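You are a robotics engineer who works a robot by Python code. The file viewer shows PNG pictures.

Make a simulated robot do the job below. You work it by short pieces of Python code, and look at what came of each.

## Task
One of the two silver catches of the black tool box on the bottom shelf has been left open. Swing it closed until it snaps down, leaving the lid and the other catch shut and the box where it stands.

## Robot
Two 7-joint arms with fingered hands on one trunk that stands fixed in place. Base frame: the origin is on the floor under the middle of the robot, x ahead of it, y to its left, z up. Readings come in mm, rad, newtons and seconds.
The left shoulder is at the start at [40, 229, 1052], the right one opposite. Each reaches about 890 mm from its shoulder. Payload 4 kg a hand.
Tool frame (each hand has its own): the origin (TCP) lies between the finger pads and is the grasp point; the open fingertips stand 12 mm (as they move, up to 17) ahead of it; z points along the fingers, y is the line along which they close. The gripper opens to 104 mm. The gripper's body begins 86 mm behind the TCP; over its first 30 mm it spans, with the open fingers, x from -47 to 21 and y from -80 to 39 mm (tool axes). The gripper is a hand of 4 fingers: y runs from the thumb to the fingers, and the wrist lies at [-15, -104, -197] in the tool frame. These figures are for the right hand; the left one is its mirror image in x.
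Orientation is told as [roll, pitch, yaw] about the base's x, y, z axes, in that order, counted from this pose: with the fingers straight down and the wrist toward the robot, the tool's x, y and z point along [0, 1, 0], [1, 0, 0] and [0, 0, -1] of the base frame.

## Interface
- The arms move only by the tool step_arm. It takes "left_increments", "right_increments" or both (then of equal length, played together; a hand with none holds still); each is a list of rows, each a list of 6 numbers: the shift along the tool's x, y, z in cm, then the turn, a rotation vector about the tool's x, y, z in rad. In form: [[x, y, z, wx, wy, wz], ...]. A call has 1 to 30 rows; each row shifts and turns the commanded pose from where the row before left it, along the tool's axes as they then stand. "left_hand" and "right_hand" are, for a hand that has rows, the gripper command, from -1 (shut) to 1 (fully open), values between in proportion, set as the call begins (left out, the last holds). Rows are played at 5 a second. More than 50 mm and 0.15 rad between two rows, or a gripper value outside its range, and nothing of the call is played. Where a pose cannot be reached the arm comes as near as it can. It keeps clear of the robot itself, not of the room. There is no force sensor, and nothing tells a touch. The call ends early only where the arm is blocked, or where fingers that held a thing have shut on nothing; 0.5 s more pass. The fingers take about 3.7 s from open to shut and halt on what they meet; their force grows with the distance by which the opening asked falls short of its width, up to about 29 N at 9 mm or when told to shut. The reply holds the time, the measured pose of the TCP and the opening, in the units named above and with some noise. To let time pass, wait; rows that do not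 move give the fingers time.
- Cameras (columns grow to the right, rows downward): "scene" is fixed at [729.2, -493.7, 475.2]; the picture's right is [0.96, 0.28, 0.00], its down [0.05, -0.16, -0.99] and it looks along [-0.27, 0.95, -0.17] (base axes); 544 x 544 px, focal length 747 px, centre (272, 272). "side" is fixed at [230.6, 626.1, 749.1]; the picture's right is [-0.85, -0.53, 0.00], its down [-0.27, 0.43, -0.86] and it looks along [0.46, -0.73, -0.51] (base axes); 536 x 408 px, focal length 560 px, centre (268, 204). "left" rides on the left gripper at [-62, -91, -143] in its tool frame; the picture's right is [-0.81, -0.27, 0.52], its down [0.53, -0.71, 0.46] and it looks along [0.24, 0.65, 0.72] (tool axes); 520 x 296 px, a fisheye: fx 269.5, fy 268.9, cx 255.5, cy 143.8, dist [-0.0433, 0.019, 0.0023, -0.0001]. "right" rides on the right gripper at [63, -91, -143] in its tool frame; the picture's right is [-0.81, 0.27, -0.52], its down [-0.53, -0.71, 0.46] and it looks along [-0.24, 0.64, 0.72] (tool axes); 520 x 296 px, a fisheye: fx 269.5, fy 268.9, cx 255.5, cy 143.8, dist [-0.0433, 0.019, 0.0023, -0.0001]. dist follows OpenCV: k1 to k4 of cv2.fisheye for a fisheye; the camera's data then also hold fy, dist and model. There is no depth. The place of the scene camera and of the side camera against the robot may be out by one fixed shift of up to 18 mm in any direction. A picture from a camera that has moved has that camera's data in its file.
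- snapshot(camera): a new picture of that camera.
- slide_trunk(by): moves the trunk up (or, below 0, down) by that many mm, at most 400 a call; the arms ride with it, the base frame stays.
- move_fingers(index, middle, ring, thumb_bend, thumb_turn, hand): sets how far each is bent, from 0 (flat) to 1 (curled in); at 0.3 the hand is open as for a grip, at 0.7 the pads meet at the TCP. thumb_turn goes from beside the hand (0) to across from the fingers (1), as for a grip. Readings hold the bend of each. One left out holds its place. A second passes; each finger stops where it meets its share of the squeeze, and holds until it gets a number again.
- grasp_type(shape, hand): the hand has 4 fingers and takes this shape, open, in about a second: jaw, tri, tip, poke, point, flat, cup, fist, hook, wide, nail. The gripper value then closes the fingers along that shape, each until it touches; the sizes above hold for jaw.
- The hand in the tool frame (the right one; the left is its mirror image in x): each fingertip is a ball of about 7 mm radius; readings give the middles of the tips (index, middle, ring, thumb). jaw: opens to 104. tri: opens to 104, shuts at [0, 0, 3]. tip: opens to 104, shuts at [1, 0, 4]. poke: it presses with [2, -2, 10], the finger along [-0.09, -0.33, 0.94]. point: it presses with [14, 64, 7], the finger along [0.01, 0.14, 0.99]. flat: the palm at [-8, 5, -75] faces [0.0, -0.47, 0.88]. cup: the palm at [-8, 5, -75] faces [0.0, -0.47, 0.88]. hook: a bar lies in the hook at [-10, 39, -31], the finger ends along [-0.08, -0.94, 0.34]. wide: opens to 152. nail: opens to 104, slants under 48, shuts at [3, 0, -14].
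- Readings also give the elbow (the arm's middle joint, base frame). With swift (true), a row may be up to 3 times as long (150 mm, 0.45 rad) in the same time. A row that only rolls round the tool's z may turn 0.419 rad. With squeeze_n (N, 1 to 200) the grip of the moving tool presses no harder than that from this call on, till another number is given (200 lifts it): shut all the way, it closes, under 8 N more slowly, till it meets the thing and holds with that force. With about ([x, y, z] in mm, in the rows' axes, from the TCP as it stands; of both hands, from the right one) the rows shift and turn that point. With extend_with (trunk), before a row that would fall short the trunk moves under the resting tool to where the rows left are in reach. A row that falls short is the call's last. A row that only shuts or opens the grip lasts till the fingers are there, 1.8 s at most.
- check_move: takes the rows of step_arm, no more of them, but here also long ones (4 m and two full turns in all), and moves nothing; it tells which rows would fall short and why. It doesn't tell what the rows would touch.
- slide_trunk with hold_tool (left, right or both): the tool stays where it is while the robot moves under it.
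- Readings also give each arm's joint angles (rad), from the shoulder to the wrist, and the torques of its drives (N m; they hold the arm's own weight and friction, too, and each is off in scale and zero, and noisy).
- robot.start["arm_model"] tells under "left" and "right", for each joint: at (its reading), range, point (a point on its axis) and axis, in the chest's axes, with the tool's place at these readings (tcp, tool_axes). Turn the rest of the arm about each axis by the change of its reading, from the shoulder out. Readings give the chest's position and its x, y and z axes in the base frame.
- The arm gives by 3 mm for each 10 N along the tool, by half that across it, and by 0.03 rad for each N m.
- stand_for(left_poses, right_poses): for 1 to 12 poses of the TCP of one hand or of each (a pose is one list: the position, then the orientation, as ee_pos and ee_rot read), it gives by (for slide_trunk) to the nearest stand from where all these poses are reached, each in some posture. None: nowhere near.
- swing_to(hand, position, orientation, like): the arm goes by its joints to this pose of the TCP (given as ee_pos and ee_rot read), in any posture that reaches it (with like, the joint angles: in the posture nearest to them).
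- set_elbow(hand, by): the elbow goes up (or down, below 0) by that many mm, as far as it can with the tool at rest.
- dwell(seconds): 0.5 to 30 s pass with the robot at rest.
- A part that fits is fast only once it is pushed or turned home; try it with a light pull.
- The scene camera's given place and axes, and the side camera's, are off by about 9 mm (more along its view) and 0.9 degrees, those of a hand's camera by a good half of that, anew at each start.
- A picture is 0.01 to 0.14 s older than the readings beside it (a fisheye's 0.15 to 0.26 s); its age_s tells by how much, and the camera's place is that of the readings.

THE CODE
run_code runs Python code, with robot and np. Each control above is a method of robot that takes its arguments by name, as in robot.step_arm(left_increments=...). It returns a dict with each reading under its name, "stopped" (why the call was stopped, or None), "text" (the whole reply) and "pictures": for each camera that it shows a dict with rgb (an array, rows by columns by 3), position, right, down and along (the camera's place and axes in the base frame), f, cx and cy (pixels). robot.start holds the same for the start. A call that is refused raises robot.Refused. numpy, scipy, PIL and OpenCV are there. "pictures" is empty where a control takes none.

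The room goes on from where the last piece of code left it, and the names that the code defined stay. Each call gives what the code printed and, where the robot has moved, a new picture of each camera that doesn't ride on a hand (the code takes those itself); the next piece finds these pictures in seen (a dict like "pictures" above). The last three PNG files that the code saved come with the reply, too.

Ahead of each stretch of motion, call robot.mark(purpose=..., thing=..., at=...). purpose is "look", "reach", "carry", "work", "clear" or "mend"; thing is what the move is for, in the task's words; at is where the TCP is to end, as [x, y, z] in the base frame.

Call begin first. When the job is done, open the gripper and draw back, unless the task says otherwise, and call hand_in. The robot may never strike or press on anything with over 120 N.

Request:
begin()

```text
The code runs in /workdir/runs/start0.
time: 0.0
left_ee_pos: [357.7, 276.7, 448.7]
left_ee_rot: [0.001, 0.003, -0.001]
left_finger_gap: 103.3
left_shape: jaw
left_bend: [0.3, 0.3, 0.3, 0.3, 0.97]
left_fingertips: [[-5.6, 57.7, 3.3], [10.7, 59.0, 3.5], [27.6, 59.7, -0.8], [-0.4, -59.4, 2.0]]
left_joint angles: [-0.382, 0.403, -0.169, 1.815, 0.077, -0.731, 0.377]
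left_joint torques: [2.21, 4.78, 2.59, 6.46, -0.13, 0.63, 0.02]
left_elbow: [-53.1, 359.6, 744.1]
right_ee_pos: [452.5, -4.2, 547.7]
right_ee_rot: [0.002, 0.002, -0.001]
right_finger_gap: 103.7
right_shape: jaw
right_bend: [0.3, 0.3, 0.3, 0.3, 0.97]
right_fingertips: [[5.6, 57.8, 2.9], [-10.6, 59.4, 3.7], [-28.8, 59.2, -0.3], [0.1, -58.7, 2.5]]
right_joint angles: [0.33, 0.234, -1.009, 1.735, -0.161, -1.367, 1.052]
right_joint torques: [9.55, -3.56, 3.7, 6.37, -0.47, 0.5, -0.07]
right_elbow: [167.8, -284.6, 733.8]
trunk travel left (down, up): [-256.0, 251.0]
chest position: [13.5, 0.5, 1051.2]
chest axes: [[0.9999, 0.0, -0.0132], [0.0, 1.0, 0.0], [0.0132, 0.0, 0.9999]]
at 0 s; pictures: scene, side
```

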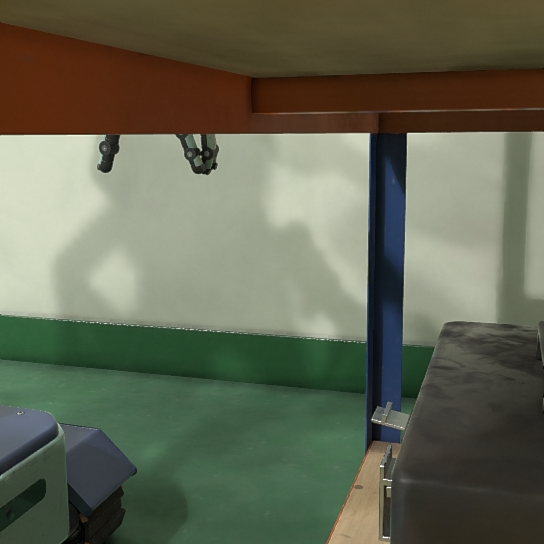

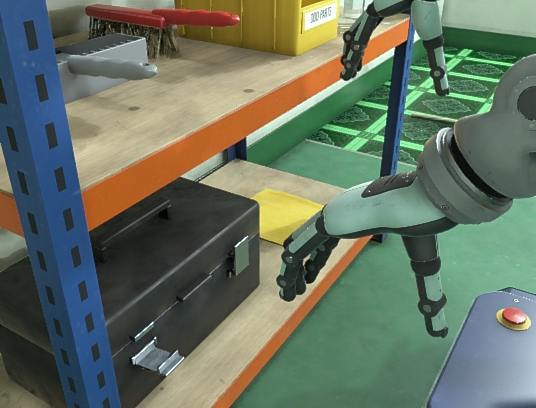

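```python
from PIL import Image
import cv2
print(robot.start.keys())
P=robot.start['pictures']
for k,v in P.items():
    print(k,{a:b for a,b in v.items() if a!='rgb'})
def crop(p,box,s,name):
    im=Image.fromarray(np.asarray(p['rgb']).astype(np.uint8)).crop(box)
    im=im.resize((im.width*s,im.height*s),Image.BICUBIC); im.save(name)
crop(P['side'],(100,290,220,400),8,'a.png')
crop(P['scene'],(350,380,450,544),6,'b.png')
L=robot.snapshot(camera='left')
print(L['text'])
l0=L['pictures']['left']
crop(l0,(0,0,520,296),2,'c.png')
print({a:b for a,b in l0.items() if a!='rgb'})
print(robot.start['arm_model'])
```

```text
dict_keys(['stopped', 'text', 'time', 'left_ee_pos', 'left_ee_rot', 'left_finger_gap', 'left_shape', 'left_bend', 'left_fingertips', 'left_joint angles', 'left_joint torques', 'left_elbow', 'right_ee_pos', 'right_ee_rot', 'right_finger_gap', 'right_shape', 'right_bend', 'right_fingertips', 'right_joint angles', 'right_joint torques', 'right_elbow', 'trunk travel left (down, up)', 'chest position', 'chest axes', 'pictures', 'arm_model'])
scene {'position': array([ 729.2, -493.7,  475.2]), 'right': array([0.9603, 0.279 , 0.    ]), 'down': array([ 0.0475, -0.1634, -0.9854]), 'along': array([-0.2749,  0.9463, -0.1701]), 'f': 747.3, 'cx': 272.0, 'cy': 272.0, 'age_s': 0.116}
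right {'position': array([361.3,  58.1, 692. ]), 'right': array([ 0.2744, -0.8112,  0.5165]), 'down': array([-0.714 , -0.5316, -0.4555]), 'along': array([ 0.6441, -0.2438, -0.725 ]), 'f': 269.5, 'cx': 255.5, 'cy': 143.8, 'fy': 268.9, 'dist': array([-0.0433,  0.019 ,  0.0023, -0.0001]), 'model': 'fisheye', 'age_s': 0.168}
left {'position': array([265.8, 215.7, 593.7]), 'right': array([-0.276 , -0.8099, -0.5177]), 'down': array([-0.714 ,  0.5333, -0.4536]), 'along': array([ 0.6434,  0.2444, -0.7255]), 'f': 269.5, 'cx': 255.5, 'cy': 143.8, 'fy': 268.9, 'dist': array([-0.0433,  0.019 ,  0.0023, -0.0001]), 'model': 'fisheye', 'age_s': 0.239}
side {'position': array([230.6, 626.1, 749.1]), 'right': array([-0.8468, -0.5319,  0.    ]), 'down': array([-0.2714,  0.4321, -0.86  ]), 'along': array([ 0.4575, -0.7283, -0.5102]), 'f': 560.5, 'cx': 268.0, 'cy': 204.0, 'age_s': 0.084}
taken
{'position': array([265.8, 215.7, 593.7]), 'right': array([-0.276 , -0.8099, -0.5177]), 'down': array([-0.714 ,  0.5333, -0.4536]), 'along': array([ 0.6434,  0.2444, -0.7255]), 'f': 269.5, 'cx': 255.5, 'cy': 143.8, 'fy': 268.9, 'dist': array([-0.0433,  0.019 ,  0.0023, -0.0001]), 'model': 'fisheye', 'age_s': 0.239}
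{'left': {'at': [-0.3817, 0.40387, -0.1693, 1.81549, 0.0761, -0.73129, 0.37629], 'range': [[-1.15192, 2.96706], [-0.40143, 2.56563], [-2.56563, 2.56563], [0.03491, 2.51327], [-2.86234, 2.86234], [-2.00713, 2.00713], [-3.00197, 3.00197]], 'point': [[26.2, 157.9, 0.7], [26.2, 228.9, 0.7], [-8.1, 269.5, -87.9], [-60.7, 359.5, -307.5], [31.9, 345.2, -355.7], [235.6, 292.5, -397.9], [269.8, 292.5, -441.0]], 'axis': [[0.0, -1.0, 0.0], [0.9329, 0.0, -0.3603], [0.3313, -0.3929, 0.8578], [-0.2968, -0.9064, -0.3006], [-0.9492, 0.2456, 0.1967], [-0.288, -0.9299, -0.2287], [-0.6218, -0.0001, 0.7831]], 'slides': [False, False, False, False, False, False, False], 'tcp': [345.0, 277.6, -592.5], 'tool_axes': [[0.0002, 1.0, 0.0002], [0.9997, -0.0002, 0.0253], [0.0253, 0.0002, -0.9997]]}, 'right': {'at': [0.32899, 0.2344, -1.00932, 1.73503, -0.16005, -1.36659, 1.05278], 'range': [[-1.15192, 2.96706], [-0.40143, 2.56563], [-2.56563, 2.56563], [0.03491, 2.51327], [-2.86234, 2.86234], [-2.00713, 2.00713], [-3.00197, 3.00197]], 'point': [[26.2, -157.9, 0.7], [26.2, -228.9, 0.7], [59.9, -252.9, -94.0], [155.9, -283.9, -315.2], [219.6, -200.9, -328.2], [328.3, -18.5, -297.4], [362.5, -18.5, -340.5]], 'axis': [[0.0, -1.0, 0.0], [-0.942, 0.0, -0.3356], [0.3264, -0.2323, -0.9163], [0.7558, -0.5179, 0.4005], [0.5066, 0.8502, 0.1435], [0.6801, -0.4963, 0.5397], [0.6217, 0.0003, -0.7832]], 'slides': [False, False, False, False, False, False, False], 'tcp': [437.7, -3.4, -492.0], 'tool_axes': [[0.0008, 1.0, 0.001], [0.9997, -0.0008, 0.0252], [0.0252, 0.0009, -0.9997]]}}
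at 0 s; pictures: a.png, b.png, c.png
```

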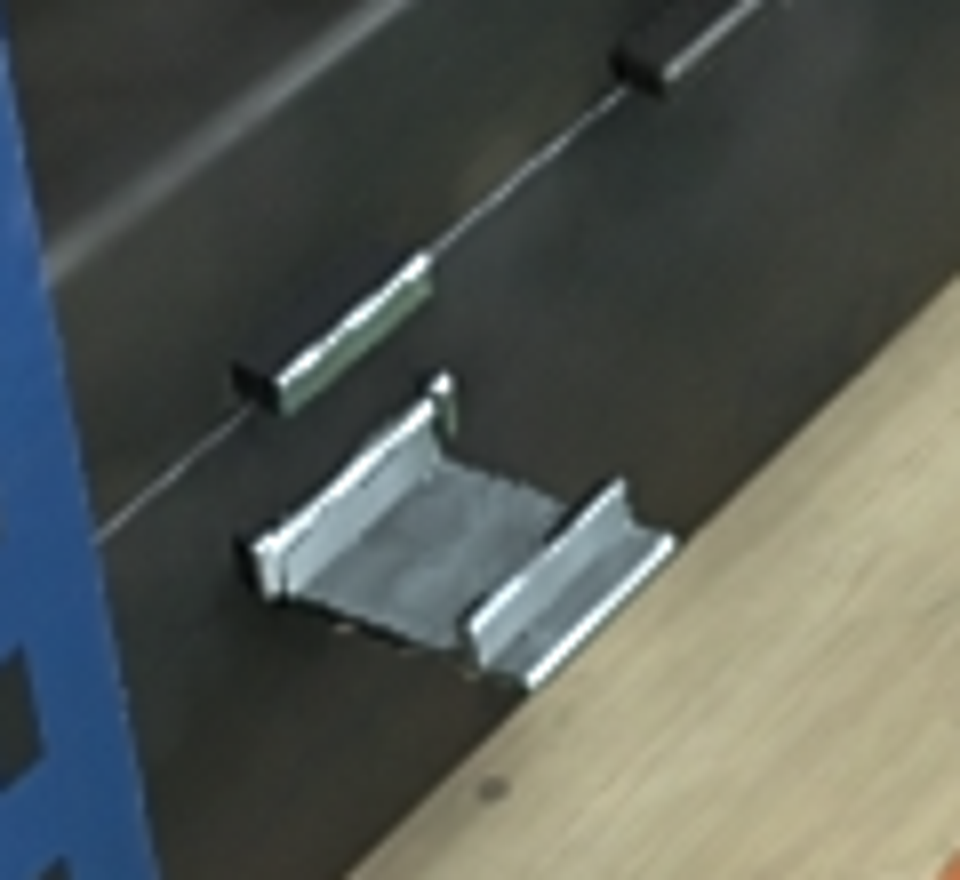

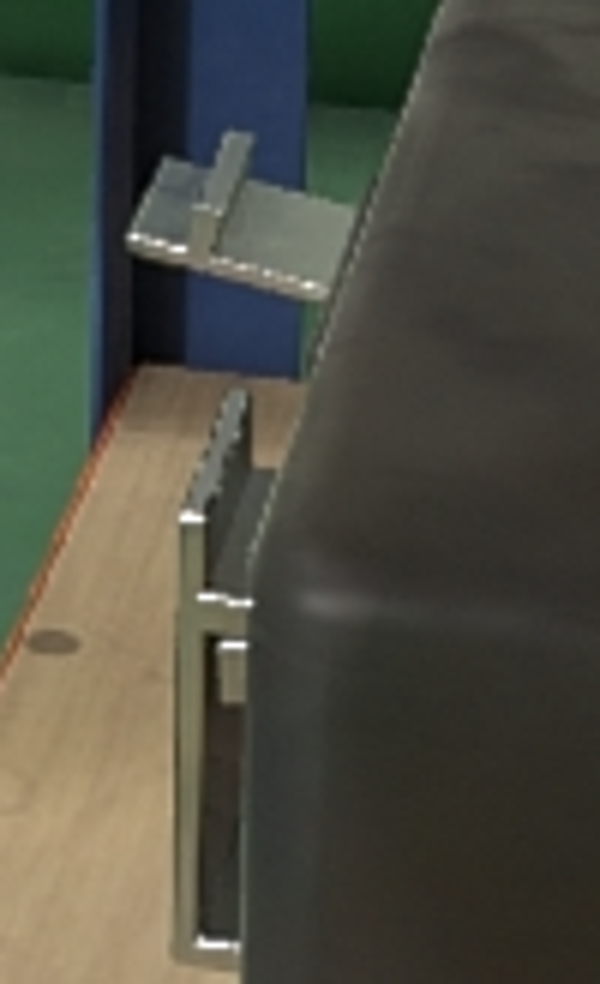

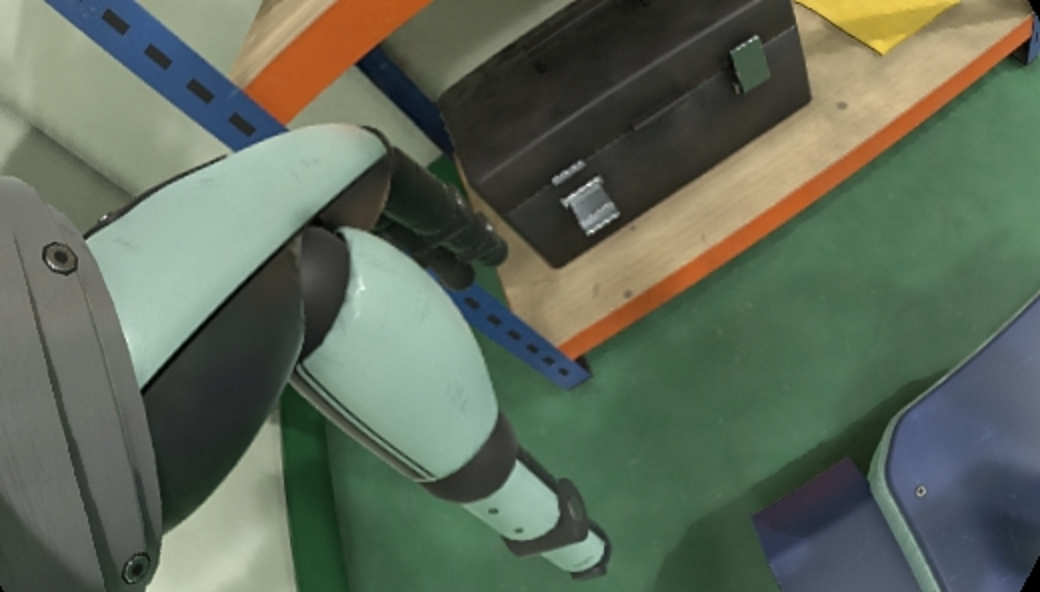

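```python
r0=robot.snapshot(camera='right')['pictures']['right']
crop(r0,(0,0,520,296),2,'a.png')
crop(l0,(260,65,330,135),12,'b.png')
crop(P['side'],(0,0,536,408),2,'c.png')
```

```text
at 0 s; pictures: a.png, b.png, c.png
```

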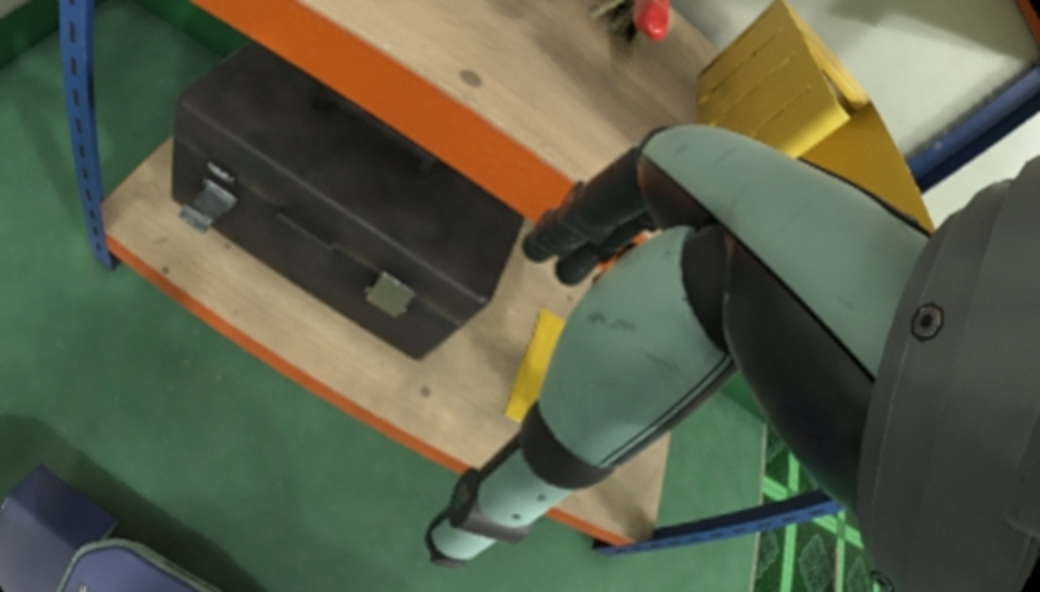

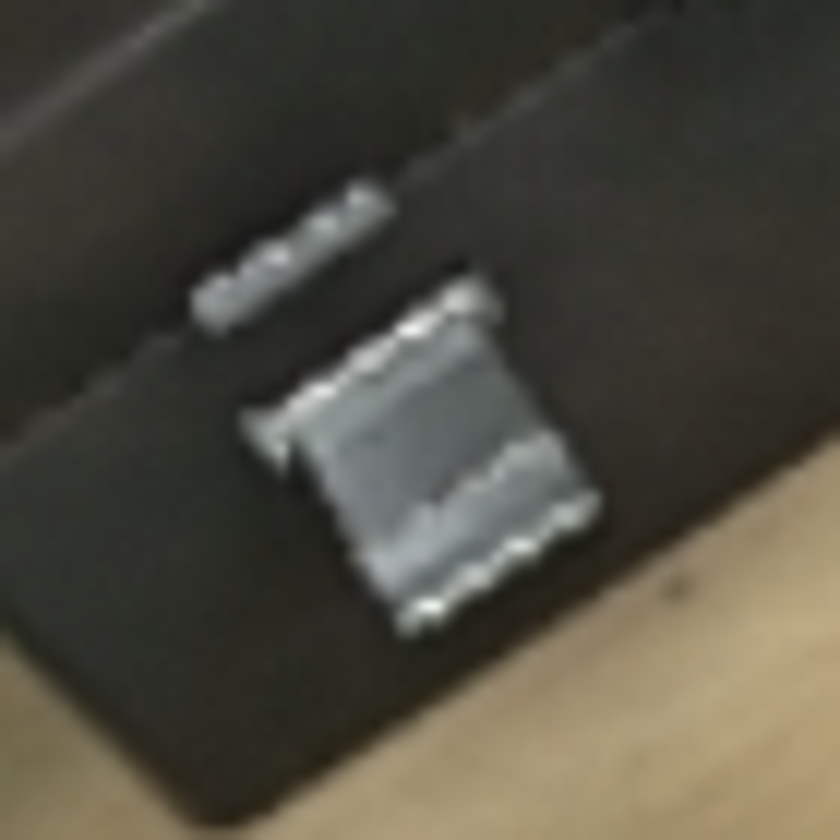

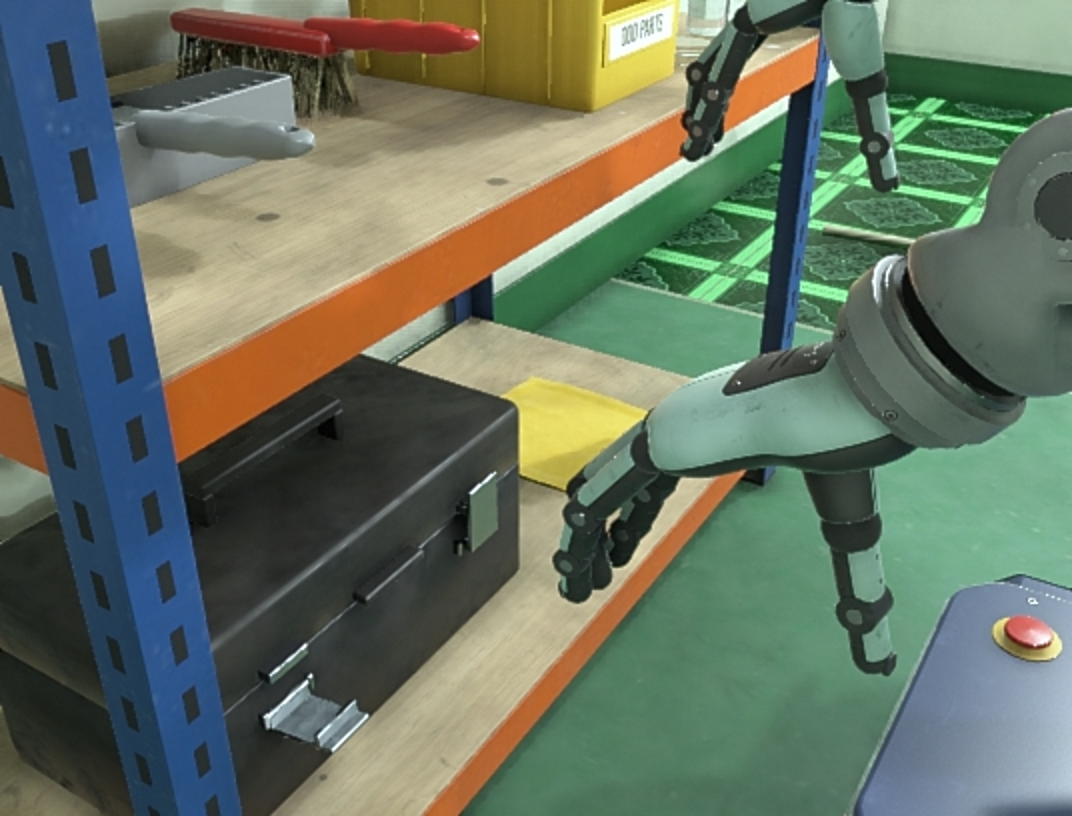

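```python
from scipy.spatial.transform import Rotation as Rot
from scipy.optimize import least_squares
def ray(p,u,v):
    if p.get('model')=='fisheye':
        K=np.array([[p['f'],0,p['cx']],[0,p['fy'],p['cy']],[0,0,1.]])
        x,y=cv2.fisheye.undistortPoints(np.array([[[u,v]]],float),K,np.array(p['dist'],float))[0,0]
    else:
        x,y=(u-p['cx'])/p['f'],(v-p['cy'])/p['f']
    d=x*p['right']+y*p['down']+p['along']
    return np.array(p['position'],float),d/np.linalg.norm(d)
def proj(p,X):
    d=np.array(X,float)-p['position']; c=np.array([d@p['right'],d@p['down'],d@p['along']])
    if p.get('model')=='fisheye':
        r=np.hypot(c[0],c[1]); th=np.arctan2(r,c[2]); k=p['dist']
        td=th*(1+k[0]*th**2+k[1]*th**4+k[2]*th**6+k[3]*th**8)
        return np.array([p['cx']+p['f']*td*c[0]/r,p['cy']+p['fy']*td*c[1]/r])
    return np.array([p['cx']+p['f']*c[0]/c[2],p['cy']+p['f']*c[1]/c[2]])
def tri(obs):
    A=np.zeros((3,3));b=np.zeros(3)
    for p,uv in obs:
        o,d=ray(p,*uv);M=np.eye(3)-np.outer(d,d);A+=M;b+=M@o
    X=np.linalg.solve(A,b)
    return X.round(1),[ (proj(p,X)-uv).round(1).tolist() for p,uv in obs]
S=P['side'];C=P['scene']
sd=lambda x,y:(S,np.array([100+x/8-.5,290+y/8-.5]))
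sc=lambda x,y:(C,np.array([350+x/6-.5,380+y/6-.5]))
lf=lambda x,y:(l0,np.array([260+x/12-.5,65+y/12-.5]))
s2=lambda x,y:(S,np.array([x/2-.5,y/2-.5]))
l2=lambda x,y:(l0,np.array([x/2-.5,y/2-.5]))
r2=lambda x,y:(r0,np.array([x/2-.5,y/2-.5]))
pts={'tipL':[sd(528,685),sc(165,160),lf(405,628),r2(180,214)],
'tipR':[sd(675,540),sc(130,240),lf(598,505),r2(201,231)],
'keepL':[sd(280,385),lf(203,303),r2(211,165)],
'keepR':[sd(428,258),lf(378,190),r2(233,177)],
'hingeL':[sd(268,570),lf(272,440)],
'hingeR':[sd(447,405),lf(482,305)],
'closedTopL':[s2(472,490),l2(732,51),r2(387,272),sc(237,392)],
'closedTopR':[s2(496,473),l2(757,37),r2(412,290),sc(190,516)],
'closedBotR':[s2(497,531),l2(770,76),r2(393,316),sc(178,962)],
'boxBR':[s2(518,570),l2(811,101),r2(419,359)],
'boxBL':[l2(556,268),r2(172,196)],
'knot':[sd(493,790),lf(680,588),r2(228,246)],
'shelfCornerL':[l2(558,348),r2(102,222),sc(135,368)],
}
for k,o in pts.items(): print(k,*tri(o))
crop(r0,(75,70,135,130),12,'a.png')
crop(r0,(170,120,230,190),12,'b.png')
crop(S,(210,220,270,295),12,'c.png')
```

```text
tipL [622.9 262.3 196.9] [[-4.6, -8.1], [-2.3, 3.2], [-2.9, 1.7], [-1.0, 4.0]]
tipR [621.8 226.5 197.1] [[-4.4, -6.9], [-2.8, 1.6], [-3.8, 2.4], [0.6, 4.7]]
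keepL [673.3 259.4 232.7] [[-4.0, -7.1], [-1.6, 2.6], [-0.4, 4.1]]
keepR [670.7 226.3 236.7] [[-3.9, -7.4], [-3.0, 2.4], [-0.3, 5.7]]
hingeL [678.6 261.7 185.9] [[-2.2, -4.9], [1.2, 3.1]]
hingeR [678.9 216.5 185.5] [[-1.9, -4.3], [1.1, 2.8]]
closedTopL [666.6  35.4 253.7] [[-2.4, -7.2], [-2.6, 3.2], [-0.5, 5.1], [0.7, 0.4]]
closedTopR [665.5   3.4 252.1] [[-2.4, -7.0], [-2.7, 3.7], [-0.0, 5.5], [1.0, -0.7]]
closedBotR [665.4   2.3 194.8] [[-1.8, -7.6], [-2.8, 4.2], [0.1, 4.3], [0.6, 0.8]]
boxBR [691.8 -64.7  94.8] [[-2.8, -6.1], [-2.4, 3.1], [0.3, 4.4]]
boxBL [683.2 320.4 118.8] [[-2.7, -0.9], [0.2, 2.7]]
knot [679.6 220.9  96. ] [[-3.8, -6.3], [-2.3, 2.3], [0.0, 4.3]]
shelfCornerL [598.6 366.5 113.5] [[-7.5, -2.6], [1.6, 4.0], [-6.1, 3.1]]
at 0 s; pictures: a.png, b.png, c.png
```

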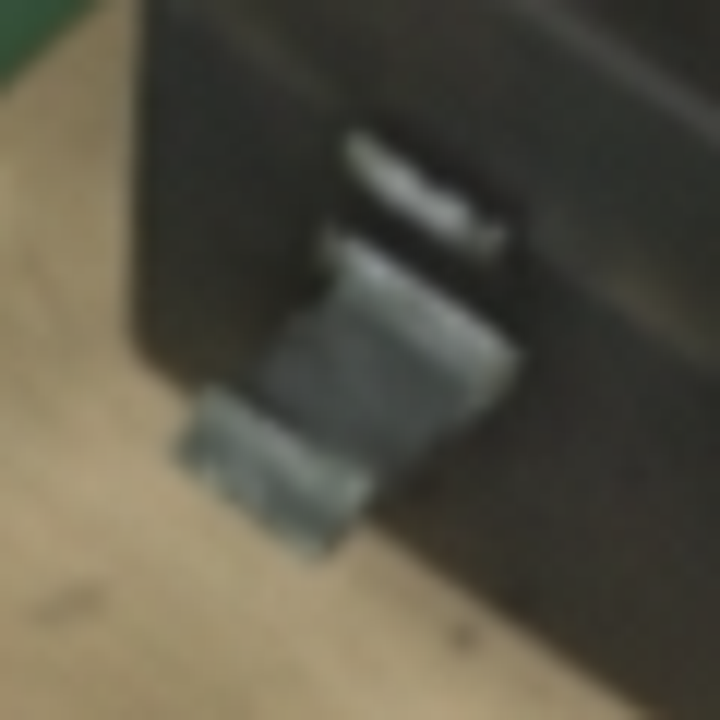

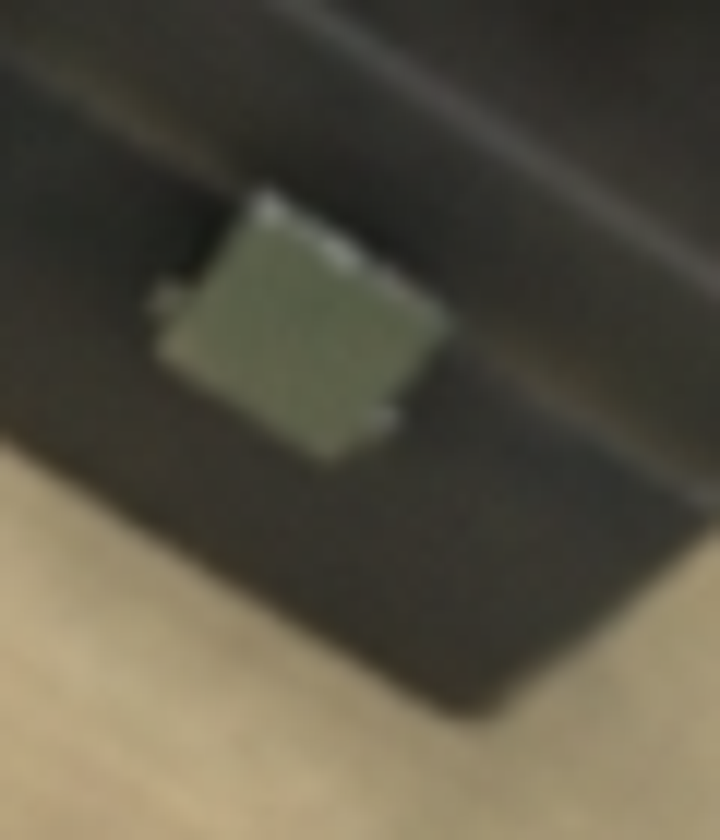

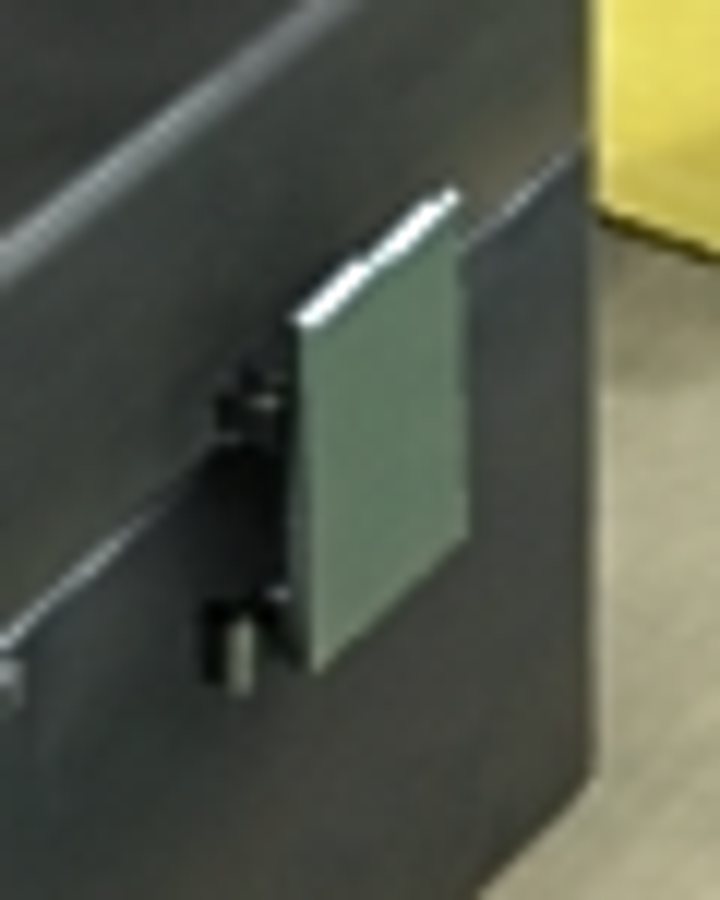

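```python
from PIL import ImageDraw
R0=np.array([[0,1,0],[1,0,0],[0,0,-1.]]).T
def Rof(rpy): return Rot.from_euler('xyz',rpy).as_matrix()@R0
def rpyof(R): return Rot.from_matrix(R@R0.T).as_euler('xyz')
def tips(st,h): return np.array(st[h+'_ee_pos'])+np.array(st[h+'_fingertips'])@Rof(st[h+'_ee_rot']).T
st=robot.start
TL,TR=tips(st,'left'),tips(st,'right')
def over(p,box,s,Xs=(),col='red'):
    im=Image.fromarray(np.asarray(p['rgb']).astype(np.uint8)).crop(box)
    im=im.resize((im.width*s,im.height*s),Image.BICUBIC); d=ImageDraw.Draw(im)
    for X in Xs:
        u,v=(proj(p,X)+.5-np.array(box[:2]))*s
        d.ellipse([u-3,v-3,u+3,v+3],outline=col)
    return im
def mont(ims,name):
    W=sum(i.width for i in ims);H=max(i.height for i in ims);m=Image.new('RGB',(W,H));x=0
    for i in ims: m.paste(i,(x,0));x+=i.width
    m.save(name)
for n,p in (('side',S),('scene',C),('l',l0),('r',r0)):
    print(n,[proj(p,X).round(1).tolist() for X in TL],[proj(p,X).round(1).tolist() for X in TR])
A=np.vstack([TL,TR])
mont([over(S,(270,255,330,315),8,A),over(S,(410,290,460,350),8,A),over(S,(330,40,370,100),8,A),over(S,(420,50,460,110),8,A)],'a.png')
mont([over(C,(85,125,235,185),8,A)],'b.png')
mont([over(l0,(205,95,275,155),7,TL),over(l0,(265,246,315,296),7,TL),over(r0,(250,95,320,155),7,TR),over(r0,(200,246,250,296),7,TR)],'c.png')
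```

```text
side [[304.4, 269.0], [294.0, 278.4], [283.4, 284.6], [432.0, 319.2]] [[345.9, 65.3], [350.2, 62.5], [356.7, 55.9], [441.2, 79.8]]
scene [[191.3, 170.8], [198.0, 170.5], [204.1, 166.1], [97.5, 168.2]] [[167.8, 41.0], [160.0, 39.1], [147.7, 29.0], [17.0, 45.1]]
l [[244.1, 131.5], [228.1, 141.3], [209.3, 149.1], [286.3, 273.6]] [[387.4, -123.2], [397.0, -125.8], [407.1, -132.4], [492.1, -119.0]]
r [[-21.1, 105.7], [-27.5, 97.5], [-35.2, 87.2], [-94.2, 188.0]] [[269.0, 132.5], [284.5, 142.3], [304.0, 151.8], [227.3, 274.8]]
at 0 s; pictures: a.png, b.png, c.png
```

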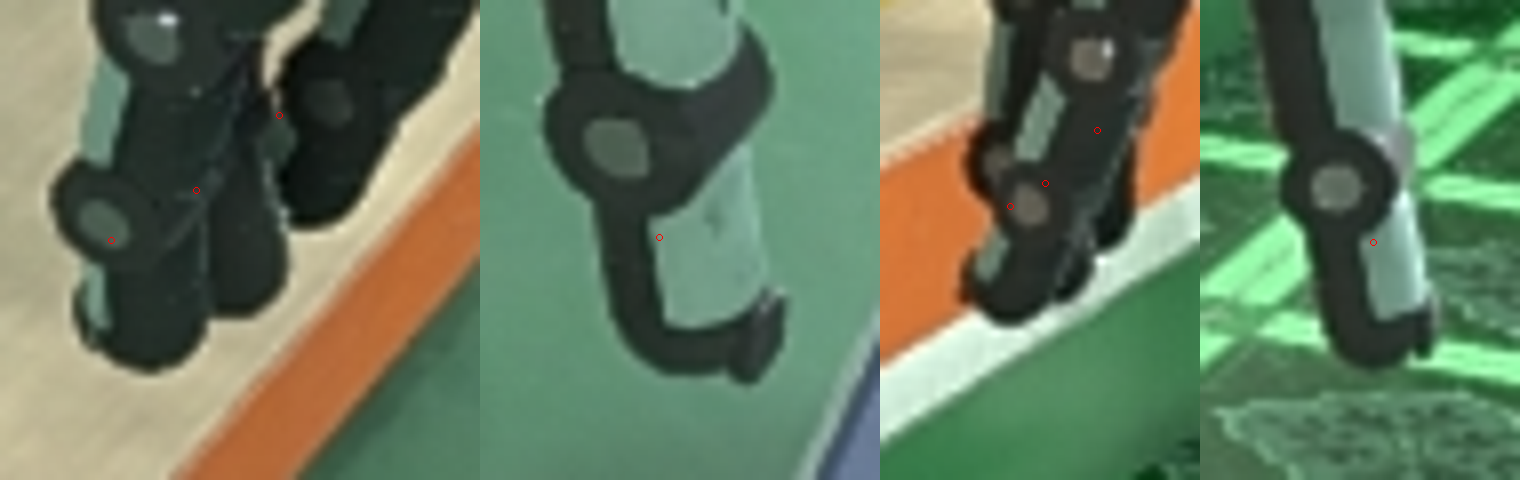

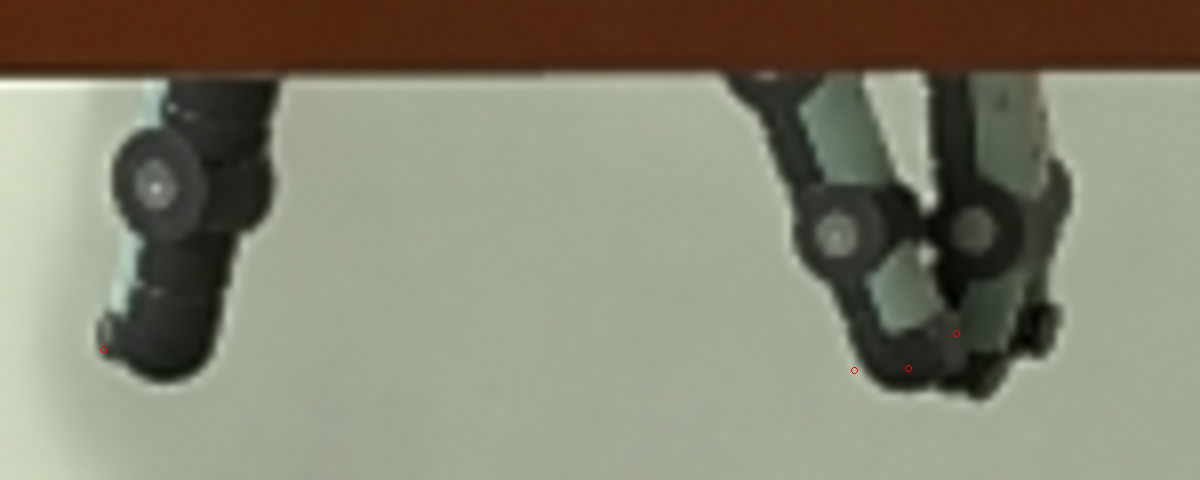

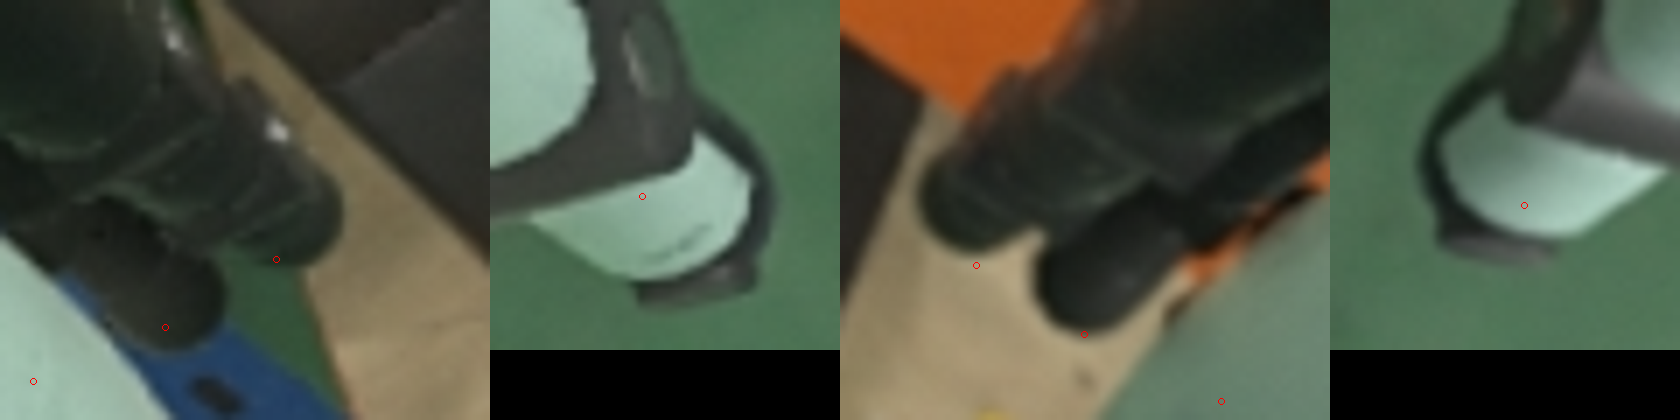

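```python
def px(p,o,s,x,y): return (p,np.array([o[0]+x/s-.5,o[1]+y/s-.5]))
for n,p in (('side',S),('scene',C),('left',l0),('right',r0)): p['name']=n
known=[(TL[2],px(S,(270,255),8,152,318)),(TL[1],px(S,(270,255),8,238,268)),(TL[0],px(S,(270,255),8,315,180)),
(TL[3],px(S,(410,290),8,208,318)),(TR[0],px(S,(330,40),8,132,283)),(TR[3],px(S,(420,50),8,172,325)),
(TL[3],px(C,(85,125),8,165,335)),(TL[0],px(C,(85,125),8,908,345)),
(TL[0],px(l0,(205,95),7,287,212)),(TL[1],px(l0,(205,95),7,170,295)),
(TR[0],px(r0,(250,95),7,135,198)),(TR[1],px(r0,(250,95),7,248,278))]
ra=lambda x,y:px(r0,(75,70),12,x,y); rb=lambda x,y:px(r0,(170,120),12,x,y); sb=lambda x,y:px(S,(210,220),12,x,y)
pts={'tipL':[sd(528,685),sc(165,160),lf(405,628),ra(175,452)],
'tipR':[sd(675,540),sc(130,240),lf(598,505),ra(320,558)],
'keepL':[sd(280,385),lf(203,303),ra(350,140)],
'keepR':[sd(428,258),lf(378,190),ra(500,235)],
'hookL':[sd(472,612),sc(236,132)],
'hookR':[sd(620,482),sc(207,208),lf(555,440)],
'hingeL':[sd(268,570),lf(272,440)],
'hingeR':[sd(447,405),lf(482,305)],
'closedTopL':[sb(302,322),l2(732,51),rb(260,195),sc(237,392)],
'closedTopR':[sb(455,195),l2(757,37),rb(450,320),sc(190,516)],
'closedBotR':[sb(470,535),l2(770,76),rb(325,465),sc(172,962)],
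'closedBotL':[sb(315,675),l2(745,93),rb(155,350)],
'boxBR':[sb(597,778),l2(811,101),rb(478,722)],
'boxBL':[l2(556,268),ra(135,350)],
'knot':[sd(493,790),lf(680,588),ra(463,635)],
'knot2':[l2(841,105),r2(425,392)],
'knot3':[l2(628,294),r2(165,269)],
'knotTop':[s2(497,181),r2(471,78)],
'shelfCornerL':[l2(558,348),r2(102,222),sc(135,368)],
'cloth':[l2(883,54),r2(505,415)],
}
names=['side','scene','left','right']
def corr(p,x):
    i=names.index(p['name']); d=x[6*i:6*i+6]
    B=np.array([p['right'],p['down'],p['along']]).T
    q=dict(p); q['position']=p['position']+B@d[:3]+(x[24:27] if i<2 else 0)
    B2=B@Rot.from_rotvec(d[3:]).as_matrix()
    q['right'],q['down'],q['along']=B2.T
    return q
def bundle(pts,known,extra=None):
    ks=list(pts); X0=np.concatenate([np.zeros(27)]+[tri(pts[k])[0] for k in ks])
    sig=np.array(([5,5,8]+[.01]*3)*2+([3,3,4]+[.006]*3)*2+[8]*3)
    def f(x):
        r=[x[:27]/sig]; D={k:x[27+3*i:30+3*i] for i,k in enumerate(ks)}
        cache={}
        def cc(p):
            if id(p) not in cache: cache[id(p)]=corr(p,x)
            return cache[id(p)]
        for X,(p,uv) in known: r.append((proj(cc(p),X)-uv)/1.2)
        for k in ks:
            for p,uv in pts[k]: r.append((proj(cc(p),D[k])-uv)/.7)
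        if extra: r.append(np.array(extra(D)))
        return np.concatenate(r)
    s=least_squares(f,X0,loss='soft_l1',f_scale=2,x_scale='jac')
    x=s.x; print(x[:24].reshape(4,6).round(3),x[24:27].round(1))
    D={}
    for i,k in enumerate(ks):
        D[k]=x[27+3*i:30+3*i]
        print(k,D[k].round(1),[(proj(corr(p,x),D[k])-uv).round(1).tolist() for p,uv in pts[k]])
    print([(proj(corr(p,x),X)-uv).round(1).tolist() for X,(p,uv) in known])
    return x[:27],D
np.set_printoptions(suppress=True)
xc,D=bundle(pts,known)
```

```text
[[-1.374  0.2   -2.844  0.008  0.008 -0.   ]
 [ 1.481 -1.445 -3.363 -0.013 -0.019  0.003]
 [-0.429  4.547  5.208  0.002 -0.006  0.01 ]
 [ 0.415  5.062  0.844 -0.011 -0.002 -0.003]] [6.3 2.7 5.4]
tipL [619.4 260.4 196.4] [[0.3, -0.0], [0.4, -0.0], [0.5, 0.0], [-0.6, -0.2]]
tipR [619.5 223.1 195.9] [[0.2, 0.4], [0.2, -0.2], [0.1, -0.2], [0.2, 0.2]]
keepL [669.  259.2 236. ] [[0.1, -0.1], [-0.2, 0.4], [0.3, -0.0]]
keepR [668.5 224.1 236.5] [[-0.0, 0.0], [-0.4, -0.2], [0.0, 0.5]]
hookL [632.1 258.4 203.7] [[0.4, 0.2], [0.3, -0.1]]
hookR [631.9 222.7 202.7] [[-0.3, 0.2], [-0.3, 0.1], [-0.1, -0.7]]
hingeL [672.8 264.7 197.1] [[-0.1, -0.2], [0.1, 0.3]]
hingeR [672.3 220.4 197.8] [[0.1, 0.2], [-0.1, -0.3]]
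closedTopL [664.   35.9 252.1] [[0.1, -0.2], [-0.8, 0.7], [0.5, 0.5], [0.0, -0.1]]
closedTopR [663.8  -0.  251.5] [[0.0, 0.0], [0.1, -0.4], [-0.3, -0.0], [0.0, 0.0]]
closedBotR [662.9  -0.6 194.6] [[-0.1, -0.0], [0.2, 0.5], [0.4, -0.1], [0.0, -0.1]]
closedBotL [663.5  36.5 194.5] [[-0.0, -0.2], [-0.3, 0.3], [0.1, 0.2]]
boxBR [683.5 -63.8 101. ] [[-0.5, -0.2], [0.4, -0.2], [-0.5, 0.4]]
boxBL [684.  322.5 105.6] [[0.8, 0.2], [-0.2, -0.9]]
knot [674.2 220.  100.9] [[-0.1, -0.1], [0.1, 0.2], [-0.0, 0.1]]
knot2 [650.6 -86.9 101.5] [[0.3, 0.1], [-0.0, -0.3]]
knot3 [599.2 264.5 102.8] [[-0.0, -0.0], [0.0, 0.0]]
knotTop [614.8  65.8 524.8] [[0.0, 0.1], [0.0, -0.1]]
shelfCornerL [595.5 371.2 107.9] [[-5.5, -1.1], [0.1, 0.3], [-0.6, 0.5]]
cloth [ 676.9 -197.2  104.7] [[0.3, 0.0], [-0.0, -0.3]]
[[-0.4, -0.2], [-0.9, -0.3], [-0.4, 1.3], [0.1, -0.7], [1.0, 0.1], [0.6, -0.3], [-0.1, -0.6], [-0.3, 0.6], [0.2, 1.2], [0.6, -0.3], [0.3, 0.6], [-0.3, -0.8]]
at 0 s; pictures: none, as the robot has not moved
```

```python
def cobs(o): return [(corr(p,xc),uv) for p,uv in o]
def onplane(ob,ax,val):
    p,uv=ob; o,d=ray(corr(p,xc),*uv); return (o+d*(val-o[ax])/d[ax]).round(1)
print('upper edge',onplane(s2(165,385),2,525),onplane(s2(680,112),2,525),onplane(r2(296,0),2,525),onplane(r2(572,182),2,525))
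print('beam bottom',onplane(s2(177,462),0,572),onplane(r2(195,0),0,572),onplane(r2(525,215),0,572))
print('lower edge',onplane(s2(425,812),2,101),onplane(s2(720,475),2,101),onplane(l2(558,348),2,101),onplane(l2(1030,15),2,101))
print('red handle',tri(cobs([s2(476,40),r2(655,35)])))
print('wheel cover',tri(cobs([(C,np.array([137,470.])),l2(850,458),r2(42,465)])))
print('wheel cover2',tri(cobs([(C,np.array([100,429.])),l2(752,517)])))
print('base screw',tri(cobs([s2(1034,601),l2(921,491)])))
print('base corner',tri(cobs([(C,np.array([55,420.])),l2(895,420),r2(110,540)])))
for pit in (0,-.15,-.3,-.4):
    R=Rof([0,pit,0]); tip=np.array([-14,106,-19.])
    poses=[list(np.array(t)-R@tip)+[0,pit,0] for t in ([590,242,178],[632,242,178],[657,242,240])]
    print(pit,np.round(poses[1]),robot.stand_for(left_poses=poses)['text'])
crop(C,(0,380,180,544),5,'a.png')
```

```text
upper edge [587.9 361.  525. ] [ 586.  -139.4  525. ] [588.5 171.1 525. ] [587.9 -10.8 525. ]
beam bottom [572.  374.4 499. ] [572.  229.4 502.2] [572.   -1.1 500.2]
lower edge [591.1 205.5 101. ] [ 588.8 -310.4  101. ] [589.7 362.3 101. ] [ 588.9 -448.1  101. ]
red handle (array([677.8,  -5.4, 590.8]), [[-0.0, -0.0], [0.0, 0.0]])
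wheel cover (array([336.3, 203.9, 129.1]), [[-21.0, -14.7], [-25.3, 5.7], [17.3, 9.3]])
wheel cover2 (array([307.9, 247.5, 143.6]), [[12.1, -3.1], [7.5, 3.7]])
base screw (array([257.7, 187.2, 433.2]), [[-7.7, -2.2], [5.8, 9.3]])
base corner (array([313.8, 131.3, 198.2]), [[3.2, -2.0], [-0.7, 2.0], [2.1, 1.8]])
0 [526. 256. 159.   0.   0.   0.] by: -200.0
-0.15 [530. 256. 143.   0.  -0.   0.] by: None
-0.3 [536. 256. 129.   0.  -0.   0.] by: None
-0.4 [542. 256. 119.   0.  -0.   0.] by: None
at 0 s; pictures: scene, side, a.png
```

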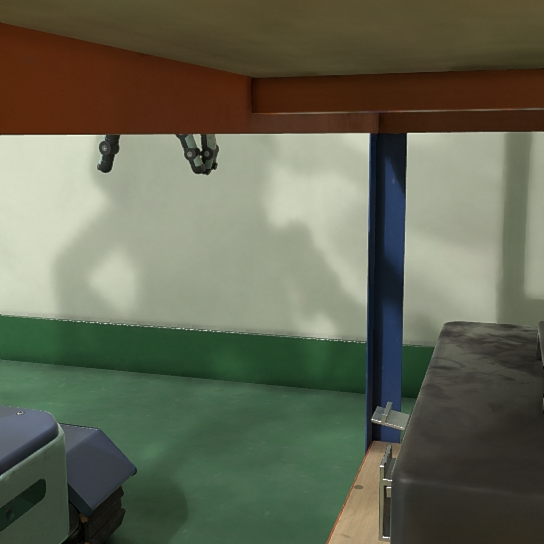

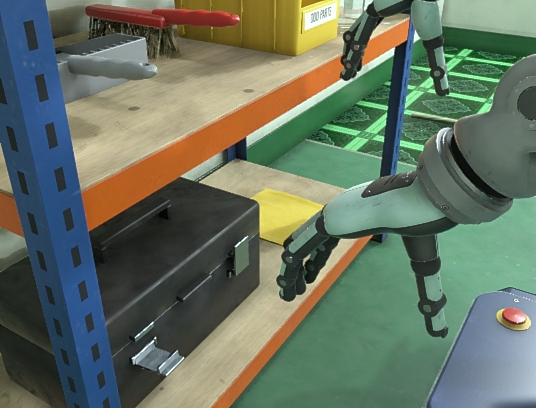

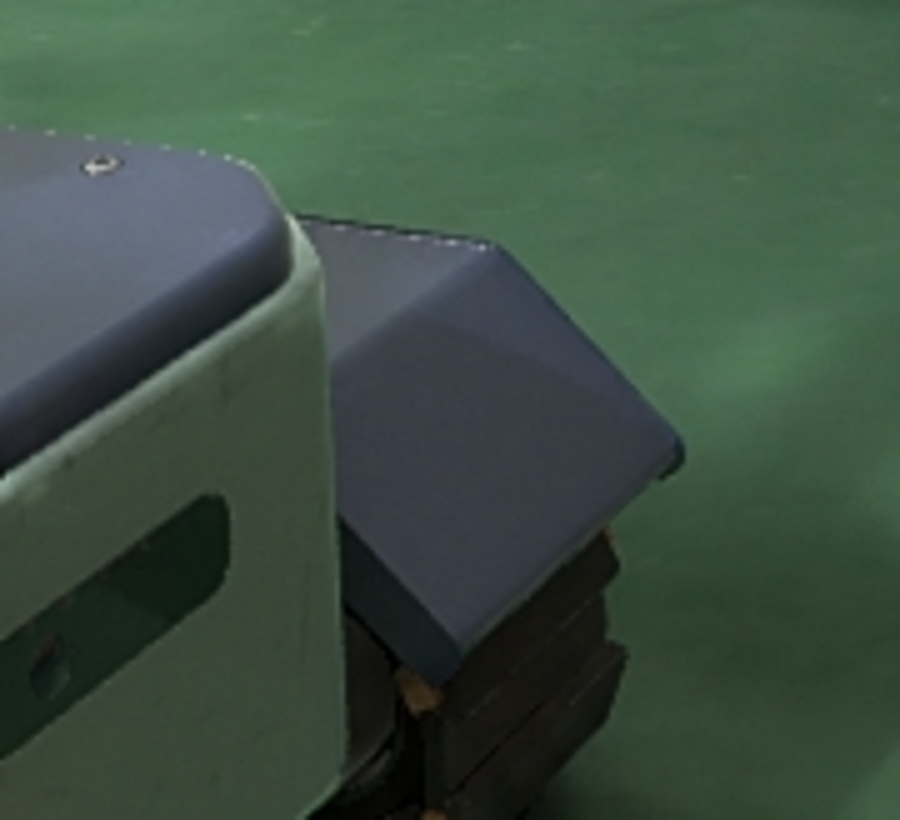

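```python
def row_to(p0,Ra,p1,Rb):
    return list(Ra.T@(np.array(p1,float)-p0)/10)+list(Rot.from_matrix(Ra.T@Rb).as_rotvec())
for z in (170,155,145,135):
    print(z,[robot.stand_for(left_poses=[[530,256,z,0,pit,0]])['text'] for pit in (0,-.15,-.3)])
p0=np.array(st['left_ee_pos']);Ra=Rof(st['left_ee_rot'])
print(robot.check_move(left_increments=[row_to(p0,Ra,[530,256,143],Rof([0,-.15,0]))])['text'])
```

```text
170 ['by: -200.0', 'by: -200.0', 'by: -200.0']
155 ['by: None', 'by: -200.0', 'by: None']
145 ['by: None', 'by: None', 'by: None']
135 ['by: None', 'by: None', 'by: None']
left hand would fall short: row 1 (row 1: the arm is stretched; short by 149.0 mm and 0.052 rad; the last pose is in reach with the trunk moved by -250.0 mm; with extend_with the robot looks for a place from which the rows are in reach)
left fingertips at the last pose, as now bent (base frame): [[587.0, 251.0, 151.0], [588.0, 268.0, 150.0], [589.0, 285.0, 154.0], [471.0, 257.0, 134.0]]
at 0 s; pictures: scene, side
```

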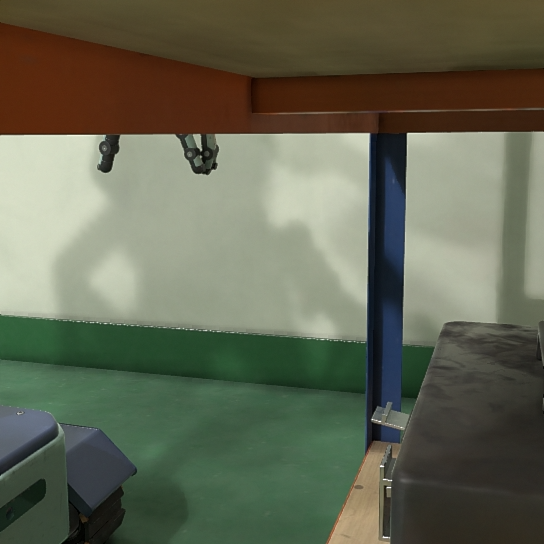

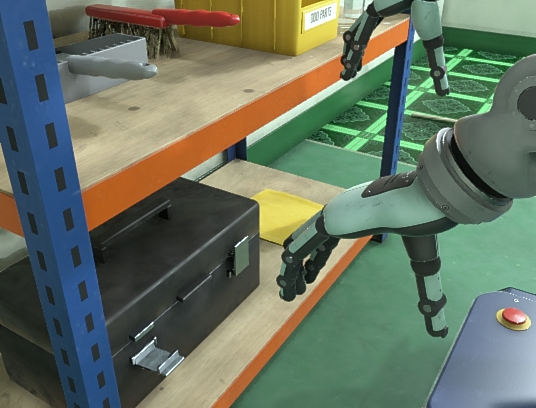

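```python
for pit in (-.25,-.35,-.45,-.55):
    R=Rof([0,pit,0]); tip=np.array([-14,106,-19.])
    for t in ([590,242,176],[634,242,176]):
        print(pit,t,robot.check_move(left_increments=[row_to(p0,Ra,np.array(t)-R@tip,R)])['text'])
```

```text
-0.25 [590, 242, 176] left hand would fall short: row 1 (row 1: the arm is stretched; short by 146.0 mm and 0.105 rad; the last pose is in reach with the trunk moved by -250.0 mm; with extend_with the robot looks for a place from which the rows are in reach)
left fingertips at the last pose, as now bent (base frame): [[548.0, 251.0, 145.0], [550.0, 268.0, 144.0], [550.0, 285.0, 148.0], [435.0, 257.0, 117.0]]
-0.25 [634, 242, 176] left hand would fall short: row 1 (row 1: the arm is stretched; short by 164.0 mm and 0.105 rad; the last pose is in reach with the trunk moved by -250.0 mm; with extend_with the robot looks for a place from which the rows are in reach)
left fingertips at the last pose, as now bent (base frame): [[592.0, 251.0, 145.0], [594.0, 268.0, 144.0], [594.0, 285.0, 148.0], [479.0, 257.0, 117.0]]
-0.35 [590, 242, 176] left hand would fall short: row 1 (row 1: the arm is stretched; short by 159.0 mm and 0.157 rad; the last pose is in reach with the trunk moved by -250.0 mm; with extend_with the robot looks for a place from which the rows are in reach)
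left fingertips at the last pose, as now bent (base frame): [[552.0, 251.0, 141.0], [553.0, 268.0, 140.0], [553.0, 285.0, 144.0], [442.0, 257.0, 101.0]]
-0.35 [634, 242, 176] left hand would fall short: row 1 (row 1: the arm is stretched; short by 177.0 mm and 0.175 rad; the last pose is in reach with the trunk moved by -250.0 mm; with extend_with the robot looks for a place from which the rows are in reach)
left fingertips at the last pose, as now bent (base frame): [[596.0, 251.0, 141.0], [597.0, 268.0, 141.0], [597.0, 285.0, 145.0], [486.0, 257.0, 102.0]]
-0.45 [590, 242, 176] left hand would fall short: row 1 (row 1: the arm is stretched; short by 173.0 mm and 0.209 rad; the last pose is in reach with the trunk moved by -250.0 mm; with extend_with the robot looks for a place from which the rows are in reach)
left fingertips at the last pose, as now bent (base frame): [[556.0, 251.0, 137.0], [557.0, 268.0, 137.0], [556.0, 285.0, 141.0], [450.0, 257.0, 87.0]]
-0.45 [634, 242, 176] left hand would fall short: row 1 (row 1: the arm is stretched; short by 190.0 mm and 0.227 rad; the last pose is in reach with the trunk moved by -250.0 mm; with extend_with the robot looks for a place from which the rows are in reach)
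left fingertips at the last pose, as now bent (base frame): [[600.0, 251.0, 138.0], [601.0, 268.0, 137.0], [600.0, 285.0, 141.0], [494.0, 257.0, 87.0]]
-0.55 [590, 242, 176] left hand would fall short: row 1 (row 1: the arm is stretched; short by 186.0 mm and 0.279 rad; no clear posture reaches the last pose from here; with extend_with the robot looks for a place from which the rows are in reach)
left fingertips at the last pose, as now bent (base frame): [[560.0, 251.0, 134.0], [561.0, 268.0, 134.0], [560.0, 285.0, 138.0], [460.0, 257.0, 74.0]]
-0.55 [634, 242, 176] left hand would fall short: row 1 (row 1: the arm is stretched; short by 203.0 mm and 0.279 rad; no clear posture reaches the last pose from here; with extend_with the robot looks for a place from which the rows are in reach)
left fingertips at the last pose, as now bent (base frame): [[604.0, 251.0, 134.0], [605.0, 268.0, 134.0], [604.0, 285.0, 138.0], [504.0, 257.0, 74.0]]
at 0 s; pictures: scene, side
```

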